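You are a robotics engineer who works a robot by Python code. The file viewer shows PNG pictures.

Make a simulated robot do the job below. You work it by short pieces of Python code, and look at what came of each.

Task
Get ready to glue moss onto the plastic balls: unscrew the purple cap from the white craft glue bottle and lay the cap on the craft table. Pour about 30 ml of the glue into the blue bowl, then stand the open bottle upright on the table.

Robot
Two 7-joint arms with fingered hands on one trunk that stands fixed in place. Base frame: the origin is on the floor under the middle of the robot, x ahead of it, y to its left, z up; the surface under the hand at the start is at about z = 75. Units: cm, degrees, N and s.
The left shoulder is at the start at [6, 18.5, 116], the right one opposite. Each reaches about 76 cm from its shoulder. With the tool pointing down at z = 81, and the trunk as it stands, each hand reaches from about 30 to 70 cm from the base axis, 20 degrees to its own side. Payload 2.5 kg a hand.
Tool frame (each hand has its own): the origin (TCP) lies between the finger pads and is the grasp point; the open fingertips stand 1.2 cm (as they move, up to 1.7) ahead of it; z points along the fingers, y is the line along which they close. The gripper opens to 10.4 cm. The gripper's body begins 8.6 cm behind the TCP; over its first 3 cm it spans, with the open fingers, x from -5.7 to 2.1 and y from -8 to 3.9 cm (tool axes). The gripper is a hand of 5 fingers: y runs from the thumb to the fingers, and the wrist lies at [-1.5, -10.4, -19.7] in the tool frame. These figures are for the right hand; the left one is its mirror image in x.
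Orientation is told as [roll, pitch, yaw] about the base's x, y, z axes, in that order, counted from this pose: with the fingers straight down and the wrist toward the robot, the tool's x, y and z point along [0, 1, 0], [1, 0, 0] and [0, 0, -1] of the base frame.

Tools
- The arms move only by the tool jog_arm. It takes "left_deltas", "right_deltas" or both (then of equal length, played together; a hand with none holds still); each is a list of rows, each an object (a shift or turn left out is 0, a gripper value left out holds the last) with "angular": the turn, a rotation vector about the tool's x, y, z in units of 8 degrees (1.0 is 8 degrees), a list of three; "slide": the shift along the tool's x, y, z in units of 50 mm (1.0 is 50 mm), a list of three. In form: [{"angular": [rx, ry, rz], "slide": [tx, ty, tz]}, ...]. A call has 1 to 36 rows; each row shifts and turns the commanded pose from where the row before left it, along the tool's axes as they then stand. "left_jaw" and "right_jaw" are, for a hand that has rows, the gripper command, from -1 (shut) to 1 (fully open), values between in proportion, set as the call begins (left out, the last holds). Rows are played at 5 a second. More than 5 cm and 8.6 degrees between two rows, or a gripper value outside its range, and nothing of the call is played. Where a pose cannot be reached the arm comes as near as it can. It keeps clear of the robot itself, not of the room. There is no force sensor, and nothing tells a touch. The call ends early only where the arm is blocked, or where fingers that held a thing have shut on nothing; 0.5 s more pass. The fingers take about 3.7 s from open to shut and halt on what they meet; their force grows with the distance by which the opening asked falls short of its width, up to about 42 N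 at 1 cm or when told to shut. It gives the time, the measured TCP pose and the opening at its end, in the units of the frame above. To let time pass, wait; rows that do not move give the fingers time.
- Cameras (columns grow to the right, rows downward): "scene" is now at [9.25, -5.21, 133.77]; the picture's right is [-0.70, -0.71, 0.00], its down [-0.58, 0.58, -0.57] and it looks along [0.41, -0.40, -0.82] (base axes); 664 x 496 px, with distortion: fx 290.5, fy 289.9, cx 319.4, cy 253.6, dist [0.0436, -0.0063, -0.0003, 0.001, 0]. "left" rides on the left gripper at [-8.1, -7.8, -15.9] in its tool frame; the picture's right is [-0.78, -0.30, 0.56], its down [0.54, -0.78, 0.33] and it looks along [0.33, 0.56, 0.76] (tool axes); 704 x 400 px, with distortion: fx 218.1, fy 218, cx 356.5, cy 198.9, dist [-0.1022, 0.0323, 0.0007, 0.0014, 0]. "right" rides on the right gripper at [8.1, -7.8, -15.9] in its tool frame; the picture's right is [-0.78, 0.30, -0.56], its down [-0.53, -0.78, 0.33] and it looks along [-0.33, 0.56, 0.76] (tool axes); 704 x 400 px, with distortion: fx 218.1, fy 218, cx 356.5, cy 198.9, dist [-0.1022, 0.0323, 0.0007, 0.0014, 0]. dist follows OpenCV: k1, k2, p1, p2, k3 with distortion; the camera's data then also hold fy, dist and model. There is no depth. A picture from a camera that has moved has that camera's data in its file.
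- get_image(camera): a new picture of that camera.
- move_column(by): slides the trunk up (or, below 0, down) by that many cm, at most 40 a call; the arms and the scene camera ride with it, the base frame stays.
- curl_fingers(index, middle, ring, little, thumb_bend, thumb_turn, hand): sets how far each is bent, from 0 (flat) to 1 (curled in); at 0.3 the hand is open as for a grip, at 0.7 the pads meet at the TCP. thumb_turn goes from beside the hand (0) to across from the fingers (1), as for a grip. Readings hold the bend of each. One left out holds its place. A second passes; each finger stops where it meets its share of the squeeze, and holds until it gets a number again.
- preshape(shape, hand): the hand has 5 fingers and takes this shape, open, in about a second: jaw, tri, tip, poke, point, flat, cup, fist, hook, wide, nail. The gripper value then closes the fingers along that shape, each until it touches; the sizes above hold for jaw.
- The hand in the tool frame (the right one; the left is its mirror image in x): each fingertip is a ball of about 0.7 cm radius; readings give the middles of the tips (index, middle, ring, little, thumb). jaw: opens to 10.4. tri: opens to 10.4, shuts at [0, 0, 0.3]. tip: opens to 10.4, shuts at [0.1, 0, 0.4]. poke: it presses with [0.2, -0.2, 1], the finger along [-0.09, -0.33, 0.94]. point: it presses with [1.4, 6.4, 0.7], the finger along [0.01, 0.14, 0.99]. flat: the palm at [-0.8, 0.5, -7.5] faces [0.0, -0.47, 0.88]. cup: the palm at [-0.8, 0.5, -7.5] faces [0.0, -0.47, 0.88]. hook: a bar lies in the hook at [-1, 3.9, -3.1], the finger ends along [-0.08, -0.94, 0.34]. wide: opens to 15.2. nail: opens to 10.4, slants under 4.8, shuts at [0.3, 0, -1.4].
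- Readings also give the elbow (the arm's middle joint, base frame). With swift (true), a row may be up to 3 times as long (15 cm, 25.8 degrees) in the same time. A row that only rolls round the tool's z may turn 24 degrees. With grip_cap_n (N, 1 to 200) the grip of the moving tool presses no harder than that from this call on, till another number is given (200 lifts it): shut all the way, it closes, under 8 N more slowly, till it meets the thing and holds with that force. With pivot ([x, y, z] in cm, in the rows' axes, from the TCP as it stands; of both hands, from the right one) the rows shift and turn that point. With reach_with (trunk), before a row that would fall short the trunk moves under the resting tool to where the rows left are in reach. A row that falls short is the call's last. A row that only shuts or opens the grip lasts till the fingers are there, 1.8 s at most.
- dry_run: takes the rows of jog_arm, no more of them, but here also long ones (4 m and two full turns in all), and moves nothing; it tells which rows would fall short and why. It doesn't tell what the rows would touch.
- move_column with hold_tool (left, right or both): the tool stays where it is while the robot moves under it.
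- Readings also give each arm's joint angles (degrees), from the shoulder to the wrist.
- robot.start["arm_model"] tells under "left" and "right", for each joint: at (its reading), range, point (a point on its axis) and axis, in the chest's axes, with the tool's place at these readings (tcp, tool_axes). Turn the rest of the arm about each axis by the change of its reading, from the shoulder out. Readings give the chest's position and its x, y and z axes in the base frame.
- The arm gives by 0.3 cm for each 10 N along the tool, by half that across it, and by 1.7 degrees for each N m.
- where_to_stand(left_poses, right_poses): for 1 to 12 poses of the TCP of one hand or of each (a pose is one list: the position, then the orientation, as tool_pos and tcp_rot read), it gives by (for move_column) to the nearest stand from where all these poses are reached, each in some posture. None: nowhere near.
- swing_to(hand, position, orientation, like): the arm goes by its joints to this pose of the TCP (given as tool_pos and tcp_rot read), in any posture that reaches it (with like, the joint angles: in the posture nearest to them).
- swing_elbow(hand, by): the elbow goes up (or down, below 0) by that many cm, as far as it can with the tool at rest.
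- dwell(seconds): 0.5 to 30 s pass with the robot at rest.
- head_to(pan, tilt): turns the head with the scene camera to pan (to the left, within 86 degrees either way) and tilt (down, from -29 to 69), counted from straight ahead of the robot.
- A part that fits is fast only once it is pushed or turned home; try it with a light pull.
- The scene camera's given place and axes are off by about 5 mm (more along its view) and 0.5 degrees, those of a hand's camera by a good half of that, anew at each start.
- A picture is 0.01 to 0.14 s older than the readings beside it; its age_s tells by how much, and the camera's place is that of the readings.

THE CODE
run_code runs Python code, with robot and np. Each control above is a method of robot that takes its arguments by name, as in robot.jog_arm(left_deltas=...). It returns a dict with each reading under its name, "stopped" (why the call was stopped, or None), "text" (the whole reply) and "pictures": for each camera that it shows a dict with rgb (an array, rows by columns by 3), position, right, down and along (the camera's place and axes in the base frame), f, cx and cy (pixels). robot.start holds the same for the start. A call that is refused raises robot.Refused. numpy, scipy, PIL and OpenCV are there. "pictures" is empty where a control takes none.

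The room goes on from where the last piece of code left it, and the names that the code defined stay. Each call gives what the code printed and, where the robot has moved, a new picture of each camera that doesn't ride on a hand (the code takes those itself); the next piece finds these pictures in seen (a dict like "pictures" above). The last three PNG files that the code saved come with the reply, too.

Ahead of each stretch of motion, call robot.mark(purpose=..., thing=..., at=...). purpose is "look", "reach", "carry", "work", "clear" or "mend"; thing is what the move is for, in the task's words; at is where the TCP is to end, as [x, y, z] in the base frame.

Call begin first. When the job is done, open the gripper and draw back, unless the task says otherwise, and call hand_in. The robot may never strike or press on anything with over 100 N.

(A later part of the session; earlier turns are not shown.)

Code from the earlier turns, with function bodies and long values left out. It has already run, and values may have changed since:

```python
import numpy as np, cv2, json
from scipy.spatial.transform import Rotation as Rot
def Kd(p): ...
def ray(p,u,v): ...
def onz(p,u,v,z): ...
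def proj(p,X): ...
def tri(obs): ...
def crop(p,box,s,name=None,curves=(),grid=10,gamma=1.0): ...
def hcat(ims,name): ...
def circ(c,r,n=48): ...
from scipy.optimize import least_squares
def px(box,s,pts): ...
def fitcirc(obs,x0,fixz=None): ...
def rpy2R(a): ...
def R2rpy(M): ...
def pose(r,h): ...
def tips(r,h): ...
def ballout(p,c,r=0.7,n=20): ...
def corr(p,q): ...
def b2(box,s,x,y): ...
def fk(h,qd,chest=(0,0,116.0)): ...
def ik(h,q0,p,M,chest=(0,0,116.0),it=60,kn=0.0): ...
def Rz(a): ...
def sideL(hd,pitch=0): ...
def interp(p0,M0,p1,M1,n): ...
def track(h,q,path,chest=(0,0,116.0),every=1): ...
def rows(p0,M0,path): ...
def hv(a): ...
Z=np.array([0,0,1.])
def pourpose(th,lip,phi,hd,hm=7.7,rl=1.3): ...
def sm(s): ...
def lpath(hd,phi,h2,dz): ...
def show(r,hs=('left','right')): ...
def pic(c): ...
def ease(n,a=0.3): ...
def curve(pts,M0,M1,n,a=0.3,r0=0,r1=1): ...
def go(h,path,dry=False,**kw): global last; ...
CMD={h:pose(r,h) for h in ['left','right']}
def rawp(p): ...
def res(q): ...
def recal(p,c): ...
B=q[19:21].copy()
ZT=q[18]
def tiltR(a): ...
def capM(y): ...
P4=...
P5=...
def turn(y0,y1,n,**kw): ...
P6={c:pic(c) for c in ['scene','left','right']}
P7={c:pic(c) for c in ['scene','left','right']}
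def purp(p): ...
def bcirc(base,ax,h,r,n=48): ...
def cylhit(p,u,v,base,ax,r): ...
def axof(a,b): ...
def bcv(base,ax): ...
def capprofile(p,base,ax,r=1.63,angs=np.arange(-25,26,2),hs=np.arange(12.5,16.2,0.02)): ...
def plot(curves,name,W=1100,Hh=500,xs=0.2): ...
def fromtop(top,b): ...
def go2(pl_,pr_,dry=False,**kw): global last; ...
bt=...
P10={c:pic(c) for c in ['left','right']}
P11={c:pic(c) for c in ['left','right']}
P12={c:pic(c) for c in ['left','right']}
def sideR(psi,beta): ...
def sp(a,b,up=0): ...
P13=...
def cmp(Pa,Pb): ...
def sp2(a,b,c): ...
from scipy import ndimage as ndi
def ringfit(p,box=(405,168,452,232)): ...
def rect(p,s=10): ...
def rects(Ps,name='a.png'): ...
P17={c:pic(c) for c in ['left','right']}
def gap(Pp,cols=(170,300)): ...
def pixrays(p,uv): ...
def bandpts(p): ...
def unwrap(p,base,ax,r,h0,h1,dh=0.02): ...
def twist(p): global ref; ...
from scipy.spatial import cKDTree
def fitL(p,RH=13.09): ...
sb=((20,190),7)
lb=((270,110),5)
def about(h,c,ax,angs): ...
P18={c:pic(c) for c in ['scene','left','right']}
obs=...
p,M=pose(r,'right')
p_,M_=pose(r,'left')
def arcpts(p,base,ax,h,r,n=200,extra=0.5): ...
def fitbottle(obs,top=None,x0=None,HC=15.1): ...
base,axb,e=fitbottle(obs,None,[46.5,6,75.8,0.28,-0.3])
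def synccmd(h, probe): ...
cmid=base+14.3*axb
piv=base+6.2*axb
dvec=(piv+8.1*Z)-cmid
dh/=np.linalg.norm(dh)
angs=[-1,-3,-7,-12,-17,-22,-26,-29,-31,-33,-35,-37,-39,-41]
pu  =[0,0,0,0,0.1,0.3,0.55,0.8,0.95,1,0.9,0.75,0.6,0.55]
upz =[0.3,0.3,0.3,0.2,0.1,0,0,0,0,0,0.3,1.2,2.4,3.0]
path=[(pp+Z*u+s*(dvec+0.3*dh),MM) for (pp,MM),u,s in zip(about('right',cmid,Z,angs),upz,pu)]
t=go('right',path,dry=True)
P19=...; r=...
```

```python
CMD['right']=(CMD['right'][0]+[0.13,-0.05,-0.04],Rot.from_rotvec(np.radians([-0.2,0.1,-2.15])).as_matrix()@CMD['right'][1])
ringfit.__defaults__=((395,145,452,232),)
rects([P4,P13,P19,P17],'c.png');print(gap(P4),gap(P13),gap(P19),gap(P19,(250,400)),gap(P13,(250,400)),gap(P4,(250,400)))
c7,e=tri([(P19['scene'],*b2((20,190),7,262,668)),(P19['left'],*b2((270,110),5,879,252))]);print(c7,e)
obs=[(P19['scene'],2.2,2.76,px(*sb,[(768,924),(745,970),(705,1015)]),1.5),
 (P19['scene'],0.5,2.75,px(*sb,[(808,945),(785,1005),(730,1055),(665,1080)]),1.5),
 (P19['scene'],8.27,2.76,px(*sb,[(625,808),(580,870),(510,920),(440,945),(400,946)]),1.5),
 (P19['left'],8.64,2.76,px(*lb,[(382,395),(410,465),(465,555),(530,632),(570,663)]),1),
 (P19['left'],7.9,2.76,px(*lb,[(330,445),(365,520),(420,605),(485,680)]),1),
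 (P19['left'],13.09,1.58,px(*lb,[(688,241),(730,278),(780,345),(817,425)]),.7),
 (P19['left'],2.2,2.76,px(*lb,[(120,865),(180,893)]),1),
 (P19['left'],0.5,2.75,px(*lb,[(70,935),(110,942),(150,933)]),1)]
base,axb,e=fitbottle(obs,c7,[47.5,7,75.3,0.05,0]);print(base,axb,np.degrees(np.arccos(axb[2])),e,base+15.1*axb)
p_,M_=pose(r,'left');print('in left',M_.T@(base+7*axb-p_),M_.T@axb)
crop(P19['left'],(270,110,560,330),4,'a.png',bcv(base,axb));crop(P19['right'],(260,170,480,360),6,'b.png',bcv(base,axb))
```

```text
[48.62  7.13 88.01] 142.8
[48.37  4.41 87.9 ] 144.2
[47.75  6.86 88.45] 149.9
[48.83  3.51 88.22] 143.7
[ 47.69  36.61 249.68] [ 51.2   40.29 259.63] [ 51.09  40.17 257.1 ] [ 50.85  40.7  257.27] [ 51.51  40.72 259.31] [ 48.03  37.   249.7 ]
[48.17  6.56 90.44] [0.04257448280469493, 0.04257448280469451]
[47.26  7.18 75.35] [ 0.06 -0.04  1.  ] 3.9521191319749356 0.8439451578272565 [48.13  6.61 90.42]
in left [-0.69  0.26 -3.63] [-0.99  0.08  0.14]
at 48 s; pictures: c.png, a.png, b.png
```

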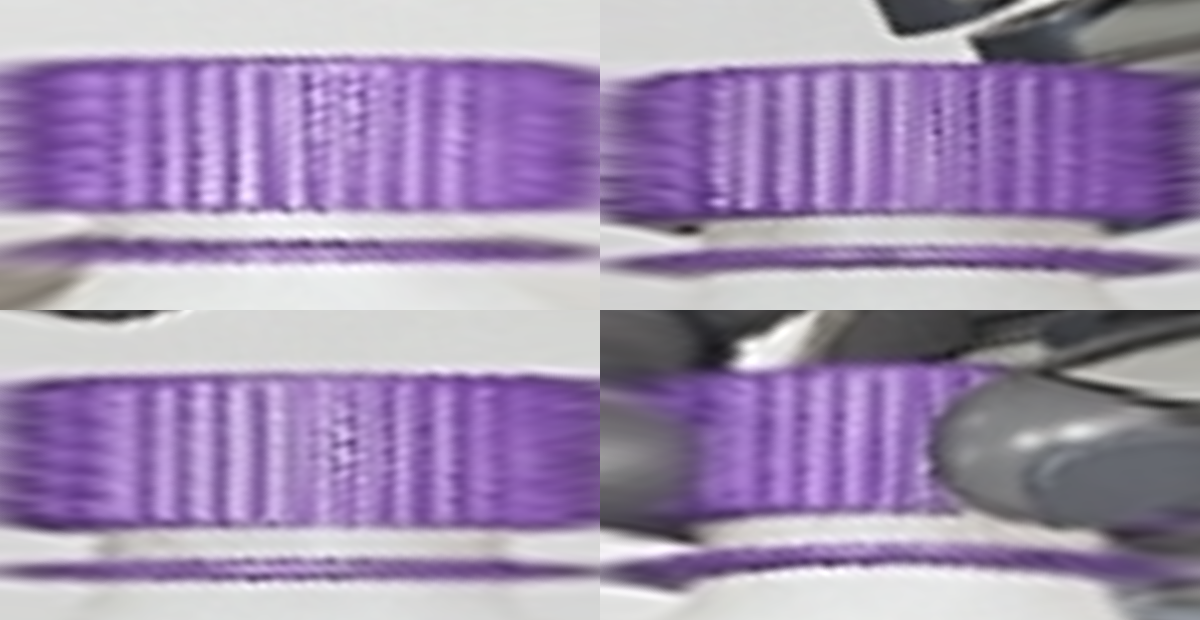

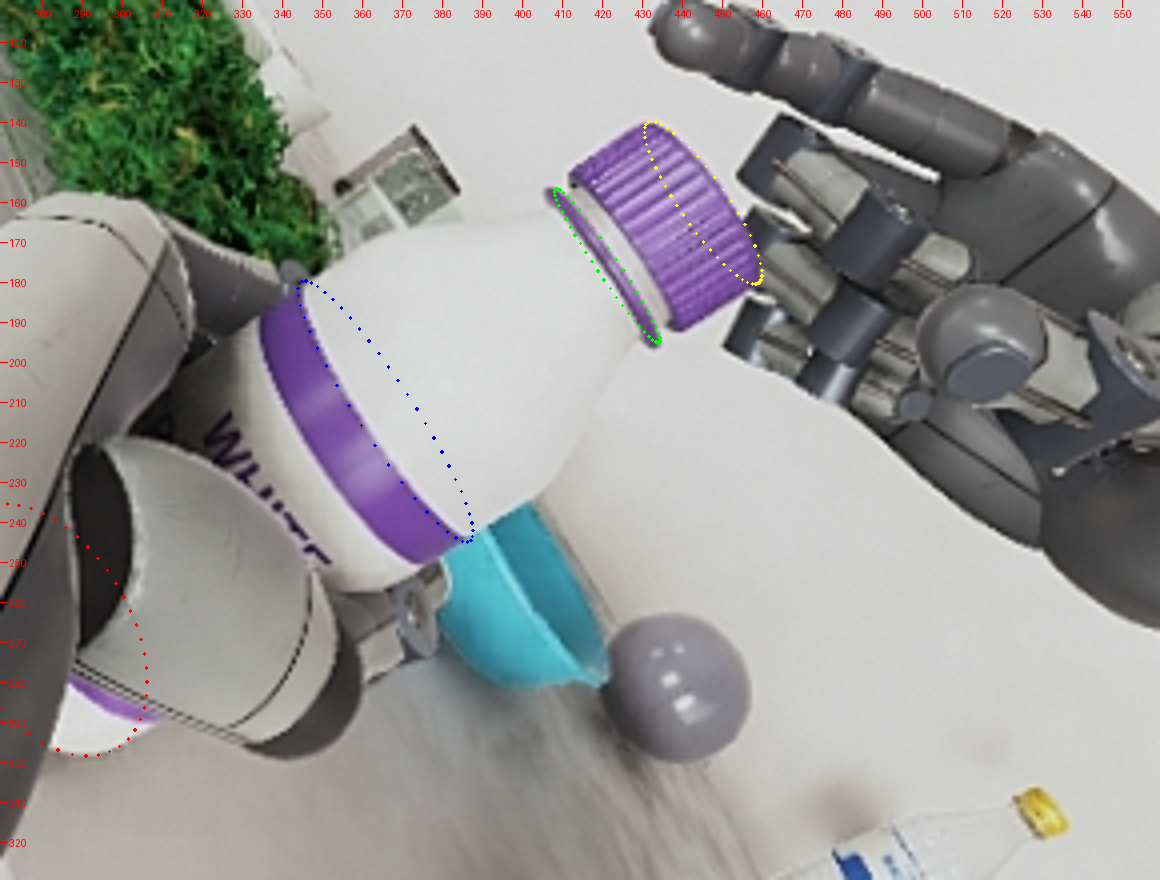

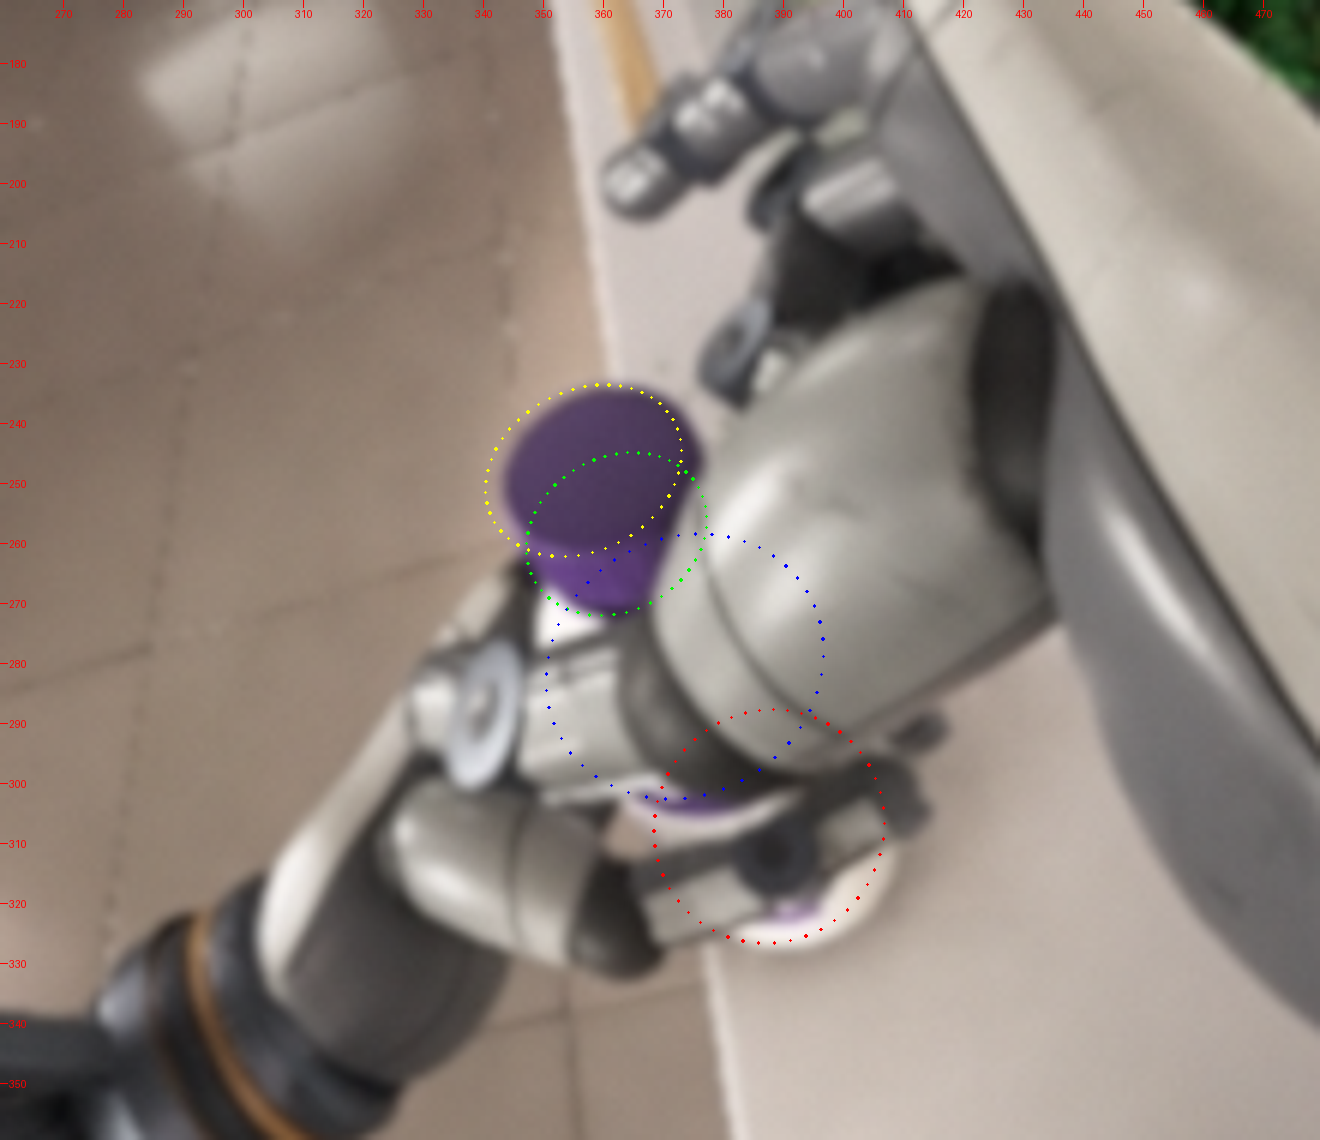

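```python
ringfit.__defaults__=((400,160,452,240),)
def gapang(Pp):
    im,c,a=rect(Pp['left']);Pm=purp({'rgb':im});o=[]
    for x in range(80,520,40):
        g=ndi.uniform_filter1d(Pm[:,x:x+40].mean(1),3)
        try:
            m=232+np.argmax(g[232:290]);w=m-40+np.argmin(g[m-40:m]);lo=g[w];hi=np.median(g[w-50:w-25])
            i=w
            while g[i]<(hi+lo)/2:i-=1
            e1=i+((hi+lo)/2-g[i])/(g[i+1]-g[i])
            wt=np.clip(g[w:m+22]-(lo+g[m])/2,0,None);o.append((wt*np.arange(w,m+22)).sum()/wt.sum()-e1)
        except Exception:o.append(np.nan)
    return np.array(o)
for n in [2,4,5,6,7,8,10,11,12,13,16,17]:print(n,gapang(globals()['P%d'%n]).round(1))
rects([P4,P5,P6,P7,P10,P11,P12,P13],'a.png')
```

```text
2 [38.1 37.8 38.7 38.6 38.9 40.  39.7 39.  39.3 38.9 39.5]
4 [38.8 39.  39.7 38.1 38.8 38.7 39.  40.1 39.4 39.8 40.7]
5 [38.9 36.2 32.2 34.9 30.9 35.2 38.9 39.6 38.9 38.9 39.8]
6 [38.2 36.8 37.2 36.2 36.6 36.2 36.9 37.7 38.6 36.8 39.2]
7 [41.3 41.8 41.  41.6 43.4 43.6 43.5 43.9 42.8 41.8 41.1]
8 [41.5 42.1 42.1 41.7 43.5 44.  44.4 43.2 42.4 41.6 42.1]
10 [41.2 41.5 37.7 29.4 30.5 34.8 42.6 41.7 42.7 41.  41.4]
11 [41.3 41.  40.4 37.  38.3 53.  53.1 32.7 41.7 42.3 41.7]
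12 [40.8 37.4 35.5 70.8 69.5 69.8 70.4 70.7 70.4 70.6 70.8]
13 [41.1 41.3 41.6 42.  43.8 42.9 43.6 42.9 42.7 42.1 41.4]
16 [40.4 41.3 41.9 41.8 44.6 43.5 43.1 38.9 39.5 43.1 35.3]
17 [42.7 43.1 44.2 43.5 44.6 42.5 41.5 37.2 32.1 38.1 43.7]
[48.62  7.13 88.01] 142.8
[48.5   7.08 87.97] 142.2
[47.14  6.95 88.04] 140.1
[49.01  7.58 88.42] 144.8
[48.36  4.32 88.03] 143.8
[48.61  4.66 87.97] 144.7
[58.07 -5.47 88.02] 140.4
[48.37  4.41 87.9 ] 144.2
at 48 s; pictures: a.png
```

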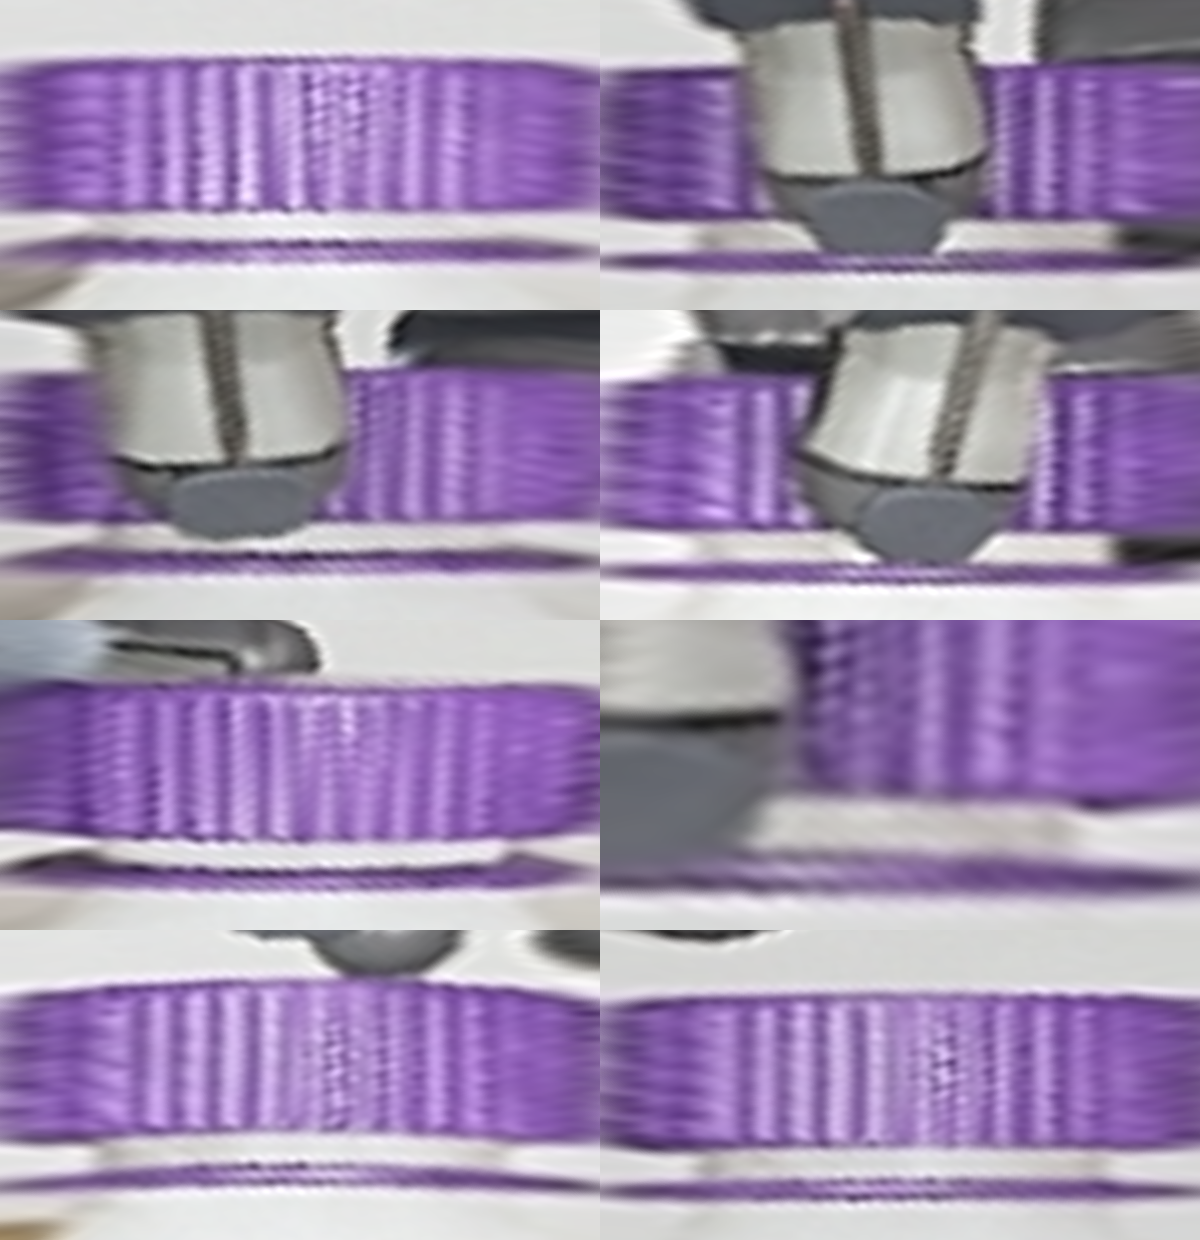

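```python
def ontool(p,uv,pp,M,x):
    o,d=ray(p,*uv);o=M.T@(o-pp);d=M.T@d;return o+d*(x-o[0])/d[0]
p,M=pose(r,'right')
for nm,xy,x in [('idx PIP',(42,308),1.1),('idx DIP',(8,440),.95),('mid PIP',(183,380),-.1),('mid DIP',(290,440),-.05),('thumb IP',(410,618),1.0),('idx tip',(38,505),0),('idx MCP',(230,180),.6),('th MCP',(510,440),0),('th tip',(378,722),0)]:
    print('P19',nm,ontool(P19['scene'],b2(*sb,*xy),p,M,x))
print('tri mid DIP screw',M.T@(tri([(P19['scene'],*b2(*sb,290,440)),(P19['right'],*b2((260,170),6,728,350))])[0]-p))
print('tri th IP screw',M.T@(tri([(P19['scene'],*b2(*sb,410,618)),(P19['right'],*b2((260,170),6,478,712))])[0]-p))
p17,M17=np.array([48.4,3.72,89.32]),rpy2R([60.4,-0.4,29.8])
for nm,xy,x in [('idx PIP',(268,395),1.2),('idx DIP',(283,522),1.1),('mid PIP',(410,440),-.1),('mid DIP',(532,408),-.05),('thumb IP',(523,540),1.2),('idx tip',(338,590),.2),('th tip',(487,628),.2)]:
    print('P17',nm,ontool(P17['scene'],b2(*sb,*xy),p17,M17,x))
p18,M18=np.array([48.51,3.07,89.74]),rpy2R([59.8,-5.1,58.7])
for nm,xy,x in [('idx PIP',(277,422),1.3),('idx DIP',(374,520),1.25),('mid DIP',(470,376),-.05),('thumb IP',(542,467),.7),('idx MCP',(250,215),.6),('th MCP',(630,320),0)]:
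    print('P18',nm,ontool(P18['scene'],b2(*sb,*xy),p18,M18,x))
crop(P13['left'],(430,130,600,300),7,'a.png',gamma=.7)
```

```text
P19 idx PIP [ 1.1   4.84 -3.45]
P19 idx DIP [ 0.95  4.36 -0.94]
P19 mid PIP [-0.1   2.86 -3.04]
P19 mid DIP [-0.05  0.09 -3.06]
P19 thumb IP [ 1.   -5.04 -1.8 ]
P19 idx tip [0.   4.33 0.33]
P19 idx MCP [ 0.6   3.09 -7.04]
P19 th MCP [ 0.   -4.18 -5.07]
P19 th tip [ 0.   -4.43  0.62]
tri mid DIP screw [-0.36  0.34 -2.96]
tri th IP screw [ 0.78 -4.93 -1.74]
P17 idx PIP [ 1.2   4.04 -3.3 ]
P17 idx DIP [ 1.1   2.94 -0.9 ]
P17 mid PIP [-0.1   2.06 -2.96]
P17 mid DIP [-0.05 -0.45 -4.23]
P17 thumb IP [ 1.2  -2.36 -1.78]
P17 idx tip [0.2  2.26 0.33]
P17 th tip [ 0.2  -1.22  0.29]
P18 idx PIP [ 1.3   2.26 -3.22]
P18 idx DIP [ 1.25  0.85 -1.05]
P18 mid DIP [-0.05 -0.38 -4.  ]
P18 thumb IP [ 0.7  -1.84 -1.8 ]
P18 idx MCP [ 0.6   2.76 -7.64]
P18 th MCP [ 0.   -3.37 -4.82]
at 48 s; pictures: a.png
```

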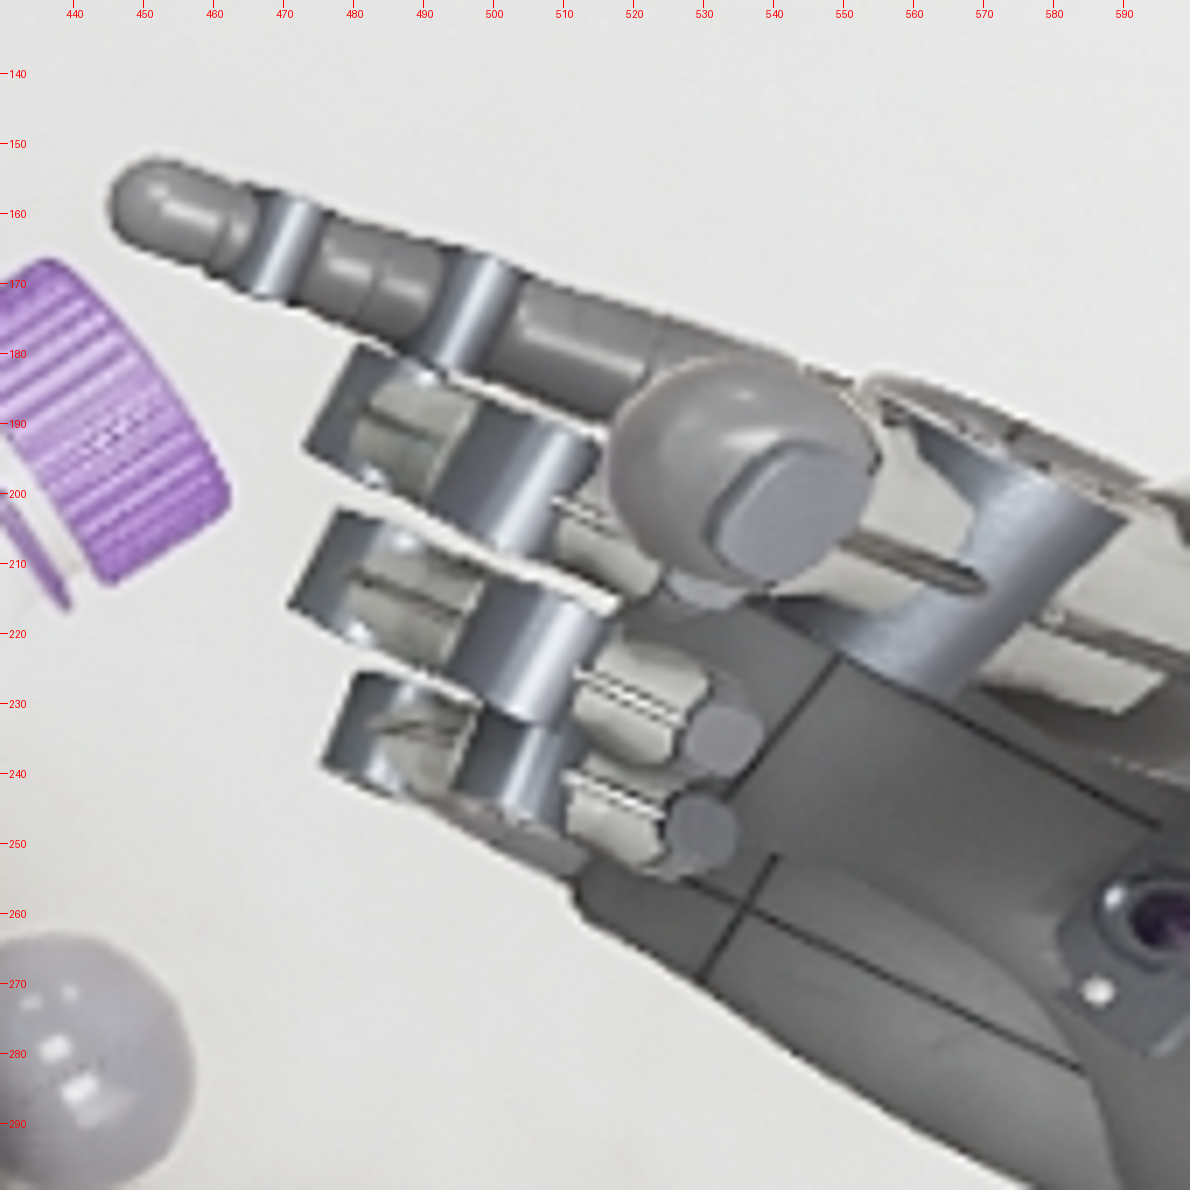

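```python
c8,e=tri([(P19['right'],*b2((260,170),6,598,466)),(P19['left'],*b2((270,110),5,879,252))]);print(c8,e)
TB=tiltR(axb);cmid=c8-0.8*axb
def gp(a,b,off,up=0): M=TB@sideR(a,b);return (cmid+up*axb-M@np.array(off),M)
off0=[0.0,-0.1,-0.4];off1=[-0.33,-0.1,-1.45]
p0,M0=CMD['right']
for beta in [68,72,76]:
  for a0,a1 in [(-30,40),(-20,40),(-10,45),(0,50)]:
    path=interp(p0,M0,*gp(a0,beta,off0,2),6)+[gp(a0,beta,off0)]+[gp(a,beta,off1) for a in np.linspace(a0,a1,9)]
    print(beta,a0,a1,robot.dry_run(right_deltas=rows(p0,M0,path))['text'].split('\n')[0][:150])
path=interp(p0,M0,*gp(-20,72,off0,2),6)+[gp(a,72,off1) for a in np.linspace(-20,45,14)]
track('right',r['right_joint angles'],path,chest=(0,0,108.),every=1)
```

```text
[48.29  6.45 90.44] [0.08979442689744624, 0.08979442689745917]
68 -30 40 every row is in reach
68 -20 40 every row is in reach
68 -10 45 every row is in reach
68 0 50 every row is in reach
72 -30 40 every row is in reach
72 -20 40 every row is in reach
72 -10 45 every row is in reach
72 0 50 every row is in reach
76 -30 40 every row is in reach
76 -20 40 every row is in reach
76 -10 45 every row is in reach
76 0 50 every row is in reach
0 [  91.   41. -109.  102. -134.    1.  -69.] err 0.000 elbow [ 28. -35. 108.] wrist [ 41. -14. 100.]
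1 [  74.   43.  -90.  106. -142.   14.  -69.] err 0.000 elbow [ 26. -36. 102.] wrist [ 39. -13.  99.]
2 [  62.   42.  -77.  110. -153.   24.  -62.] err 0.000 elbow [ 25. -35.  98.] wrist [ 37. -12.  98.]
3 [  54.   40.  -70.  114. -162.   33.  -55.] err 0.000 elbow [ 24. -34.  96.] wrist [ 36. -11.  97.]
4 [  31.   27.  -45.  116. -163.   45.  -74.] err 0.000 elbow [ 20. -29.  87.] wrist [ 34. -10.  97.]
5 [   5.  -20.  -11.  118. -164.   59. -129.] err 0.019 elbow [10. -9. 83.] wrist [33. -8. 96.]
6 [   3.  -20.  -11.  114. -164.   55. -131.] err 0.017 elbow [ 9. -9. 83.] wrist [33. -7. 94.]
7 [   6.  -17.  -11.  113. -158.   57. -133.] err 0.000 elbow [ 11. -10.  83.] wrist [34. -8. 94.]
8 [   9.  -14.  -10.  110. -150.   59. -135.] err 0.000 elbow [ 12. -12.  83.] wrist [35. -9. 94.]
9 [  12.  -11.   -9.  108. -143.   61. -138.] err 0.000 elbow [ 13. -13.  83.] wrist [ 37. -10.  94.]
10 [  15.   -8.   -8.  104. -135.   63. -141.] err 0.000 elbow [ 15. -14.  83.] wrist [ 38. -11.  94.]
11 [  18.   -6.   -7.  100. -129.   65. -145.] err 0.000 elbow [ 16. -15.  83.] wrist [ 40. -12.  94.]
12 [  21.   -5.   -7.   96. -122.   68. -149.] err 0.000 elbow [ 18. -16.  84.] wrist [ 41. -13.  94.]
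13 [  25.   -4.   -7.   91. -117.   71. -153.] err 0.000 elbow [ 19. -17.  84.] wrist [ 43. -14.  94.]
14 [  28.   -3.   -6.   85. -112.   74. -157.] err 0.000 elbow [ 20. -17.  85.] wrist [ 45. -14.  94.]
15 [  32.   -2.   -6.   79. -108.   77. -162.] err 0.000 elbow [ 22. -17.  86.] wrist [ 47. -14.  93.]
16 [  35.   -2.   -7.   73. -105.   80. -166.] err 0.000 elbow [ 23. -17.  87.] wrist [ 48. -14.  93.]
17 [  40.   -2.   -7.   65. -102.   84. -171.] err 0.000 elbow [ 25. -17.  89.] wrist [ 50. -14.  93.]
18 [  45.    6.  -23.   60.  -85.   78. -172.] err 0.038 elbow [ 26. -19.  90.] wrist [ 51. -14.  93.]
19 [  47.    6.  -23.   57.  -84.   82. -172.] err 0.094 elbow [ 26. -18.  90.] wrist [ 52. -14.  93.]
at 48 s; pictures: scene
```

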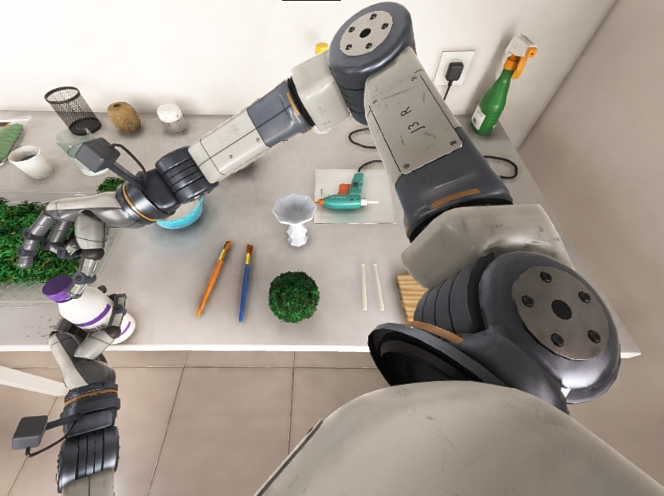

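```python
cmid=(c8+c7)/2-0.8*axb
BETA=72;A0=4
p0,M0=CMD['right'];pe,Me=gp(A0,BETA,off0)
path=curve([p0,pe+2.2*axb-0.4*Me[:,2],pe],M0,Me,7,.35,0,.8)
t=go('right',path,dry=True);print(t)
robot.mark(purpose='reach',thing='purple cap',at=gp(A0,BETA,off1)[0].round(1).tolist())
r=go('right',path,right_jaw=0.0);show(r)
P20={c:pic(c) for c in ['scene','left','right']}
def cmp(Pa,Pb):
    hcat([crop(Pa['left'],(340,110,490,260),6),crop(Pb['left'],(340,110,490,260),6)],'a.png')
    hcat([crop(Pa['right'],(310,185,420,295),8),crop(Pb['right'],(310,185,420,295),8)],'b.png')
cmp(P19,P20);crop(P20['scene'],(0,220,150,360),7,'c.png')
print('tip heights over cap middle',(tips(r,'right')-cmid)@axb)
```

```text
max step 0.7095469909776857 5.934836916591701
every row is in reach
right fingertips at the last pose, as now bent (base frame): [[52.6, 7.6, 89.2], [48.3, 2.2, 90.0], [47.9, 1.0, 88.7], [47.8, 0.1, 87.8], [43.9, 7.0, 89.7]]
err [0.1  0.14 0.02] [ 0.2   0.07 -0.08]
t 49.4 stopped None chest [0.07, 0.02, 108.03]
left [49.19, 3.58, 81.91] [-94.5, -2.9, 28.3] w 2.46 
  q [-3.4, 13.7, -19.0, 94.8, -20.7, 9.8, 122.9] elbow [6.09, 24.23, 81.46] 
  tips [[-0.37, 1.82, 0.14], [1.13, 0.68, -0.04], [2.81, 0.91, -0.2], [4.55, 1.57, -1.32], [-0.23, -1.41, 0.02]] [0.63, 0.72, 0.7, 0.65, 0.59, 1.0]
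right [48.35, 7.06, 89.55] [74.6, 3.2, 4.0] w 5.19 
  q [61.0, 40.6, -82.0, 101.2, -140.1, 8.5, -69.7] elbow [25.34, -34.61, 97.79] 
  tips [[0.01, 3.34, 0.44], [-0.86, -0.27, -4.68], [-2.52, -0.68, -5.47], [-3.63, -0.81, -6.05], [-0.04, -3.43, 0.25]] [0.5, 0.93, 0.95, 0.96, 0.5, 1.0]
["right joints allow a turn about the tool's z of: [140.0, -100.0]"]
tip heights over cap middle [-0.23  0.51 -0.83 -1.71 -0.21]
at 49 s; pictures: scene, a.png, b.png, c.png
```

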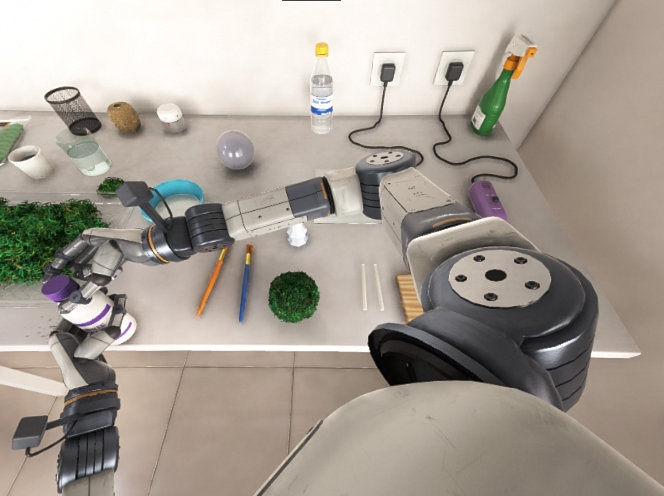

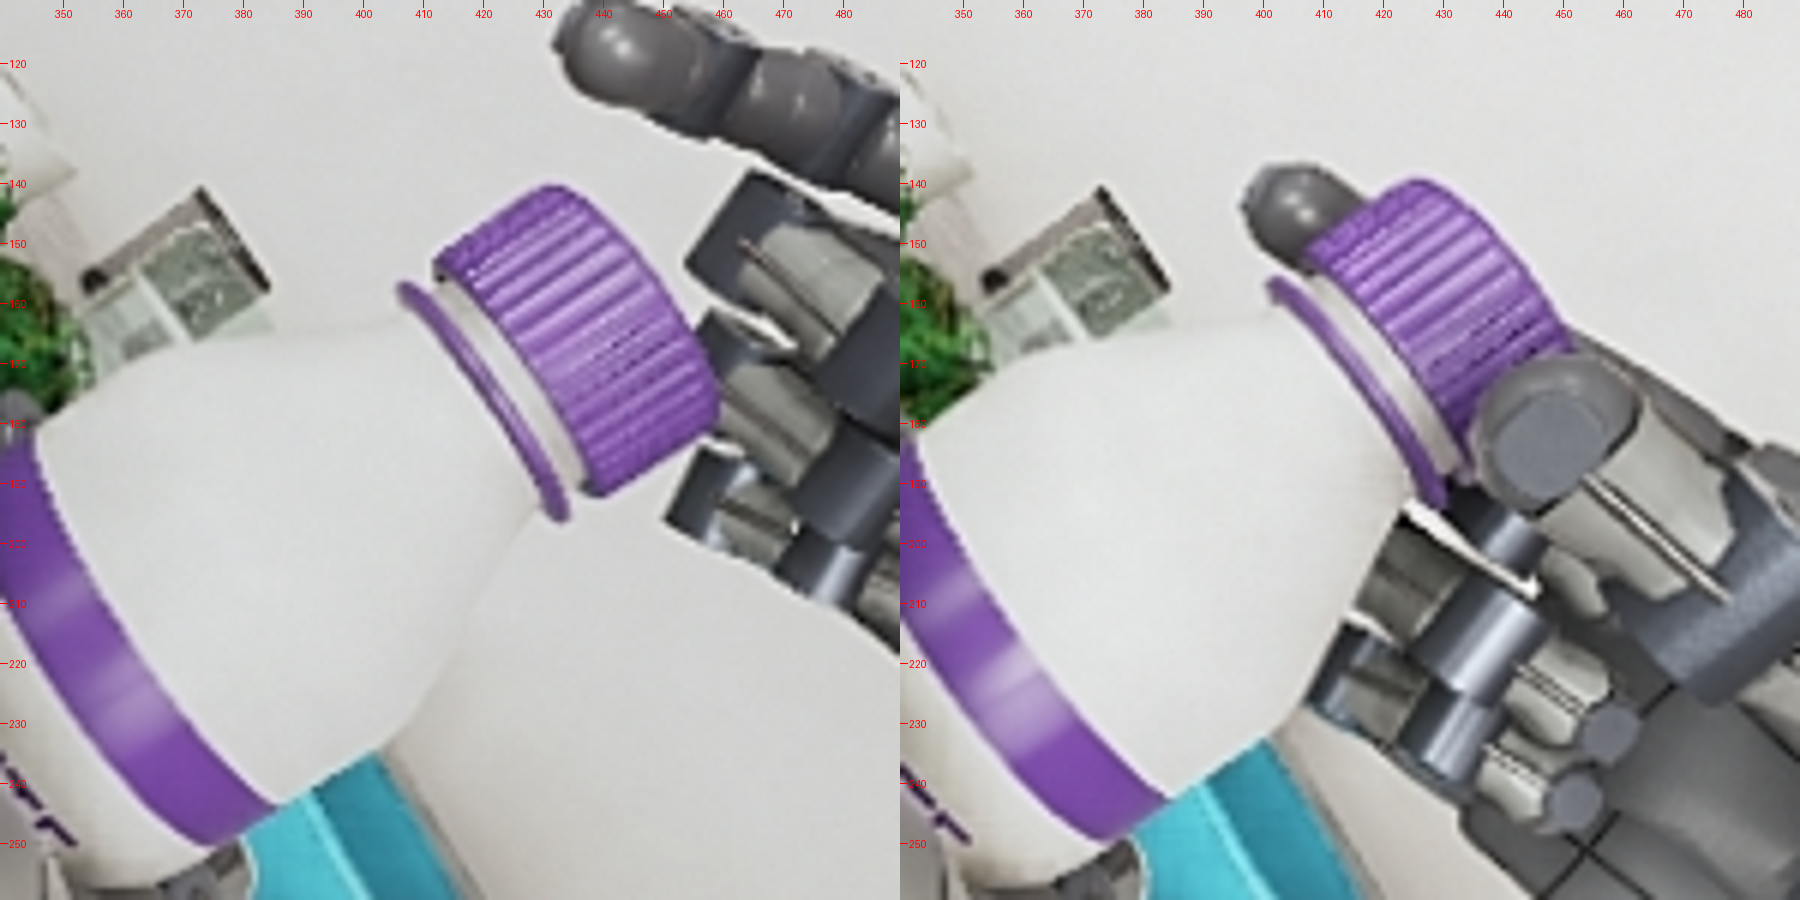

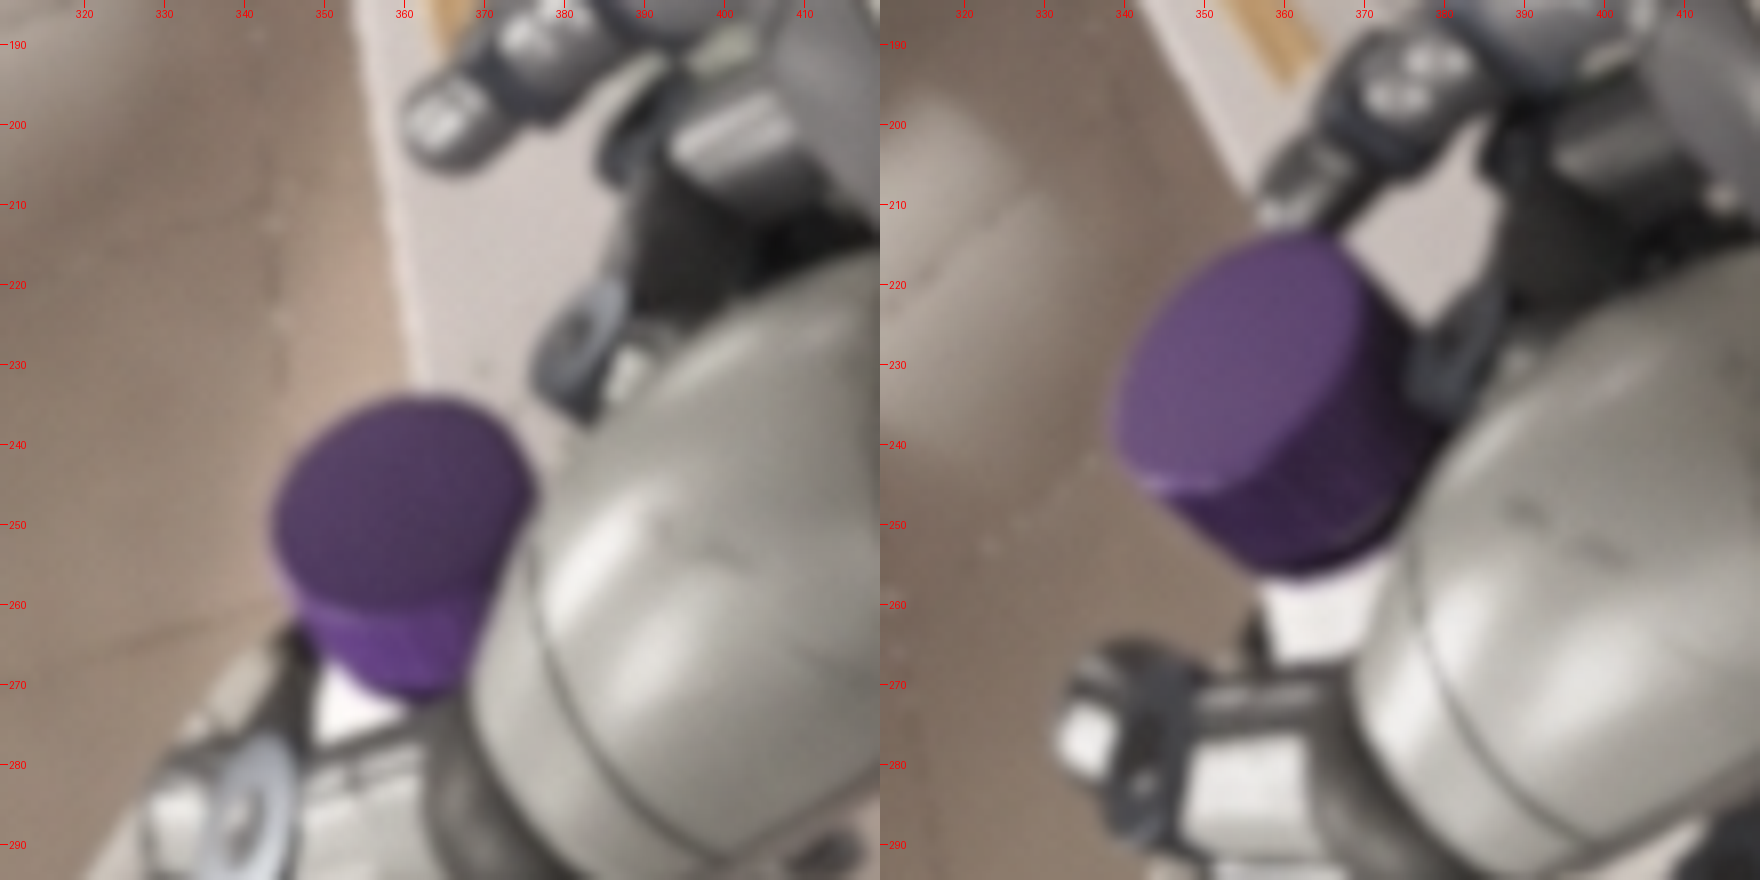

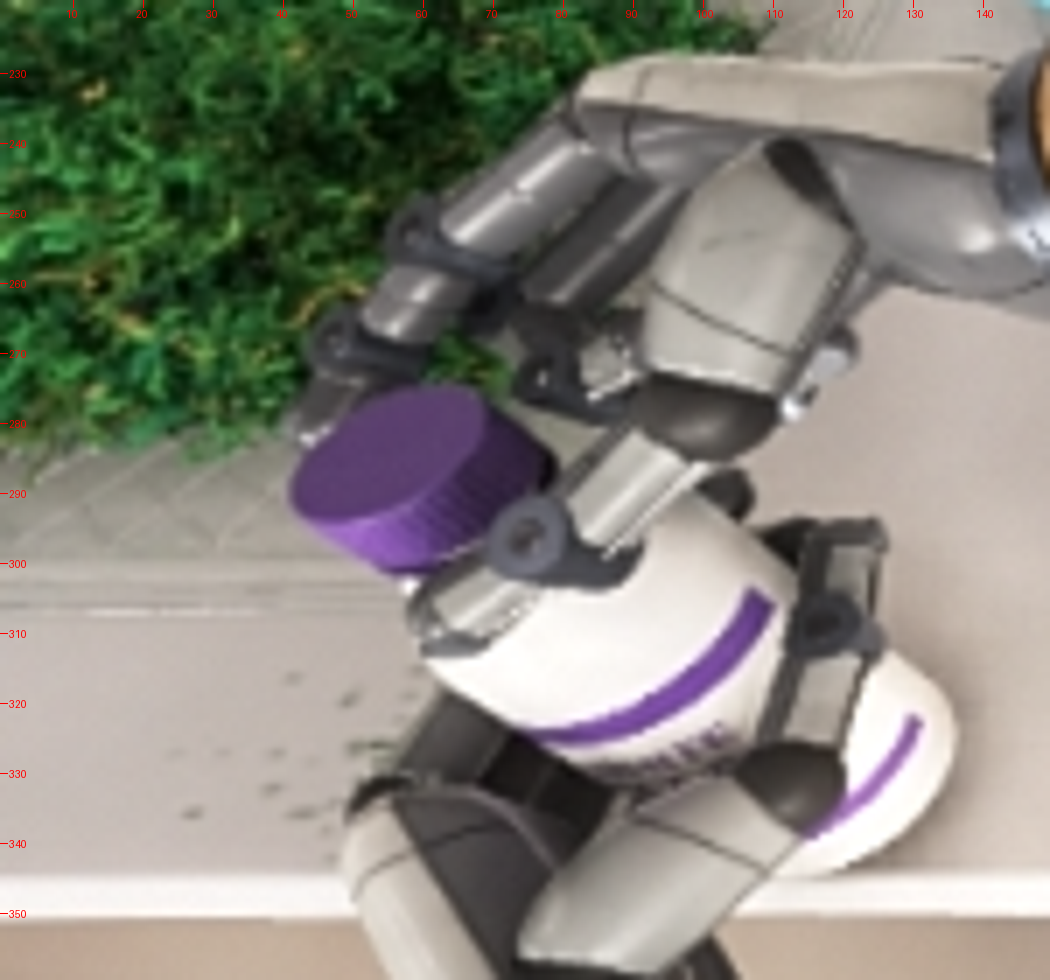

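```python
ringfit.__defaults__=((390,145,452,232),)
c9,e=tri([(P20['right'],*b2((310-110,185),8,1238,362)),(P20['scene'],*b2((0,220),7,388,454))]);print(c9,e)
cmid=cmid+0.27*hv(60)-0.22*Z;print(cmid+0.8*axb)
p0,M0=CMD['right'];pe,Me=gp(A0,BETA,[-0.33,0.0,-1.35]);pe=pe-[0.05,0.07,0]
path=[(p0+(pe-p0)*s,M0) for s in [.2,.3,.35,.4,.5,.6,.7,.8,.9,1,1,1,1,1,1]]
r=go('right',path,right_jaw=-1);show(r)
P21={c:pic(c) for c in ['scene','left','right']}
cmp(P20,P21);crop(P21['scene'],(0,220,150,360),7,'c.png')
```

```text
[48.77  6.78 90.08] [0.02369193417561898, 0.023691934175622903]
[48.37  6.74 90.22]
err [-0.01  0.11  0.11] [ 0.3   0.08 -0.18]
t 52.9 stopped None chest [0.07, 0.02, 108.03]
left [49.24, 3.83, 81.81] [-94.3, -2.4, 28.2] w 2.49 
  q [-3.2, 14.3, -19.2, 94.8, -20.3, 9.4, 123.5] elbow [6.34, 24.62, 81.59] 
  tips [[-0.91, 1.74, 0.23], [1.06, 0.64, -0.13], [2.65, 0.8, -0.29], [4.14, 1.86, -1.39], [-0.23, -1.41, 0.02]] [0.63, 0.72, 0.7, 0.64, 0.59, 1.0]
right [48.16, 8.19, 89.49] [74.7, 3.2, 3.9] w 2.11 
  q [58.7, 38.4, -79.4, 101.2, -141.9, 10.9, -69.6] elbow [25.09, -33.47, 96.47] 
  tips [[0.12, 1.39, 0.21], [-0.88, 0.11, -5.6], [-2.53, -0.44, -6.53], [-3.71, -0.68, -7.12], [0.09, -1.23, 0.07]] [0.66, 0.99, 1.0, 1.0, 0.62, 1.0]
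["right joints allow a turn about the tool's z of: [140.0, -100.0]"]
at 53 s; pictures: scene, a.png, b.png, c.png
```

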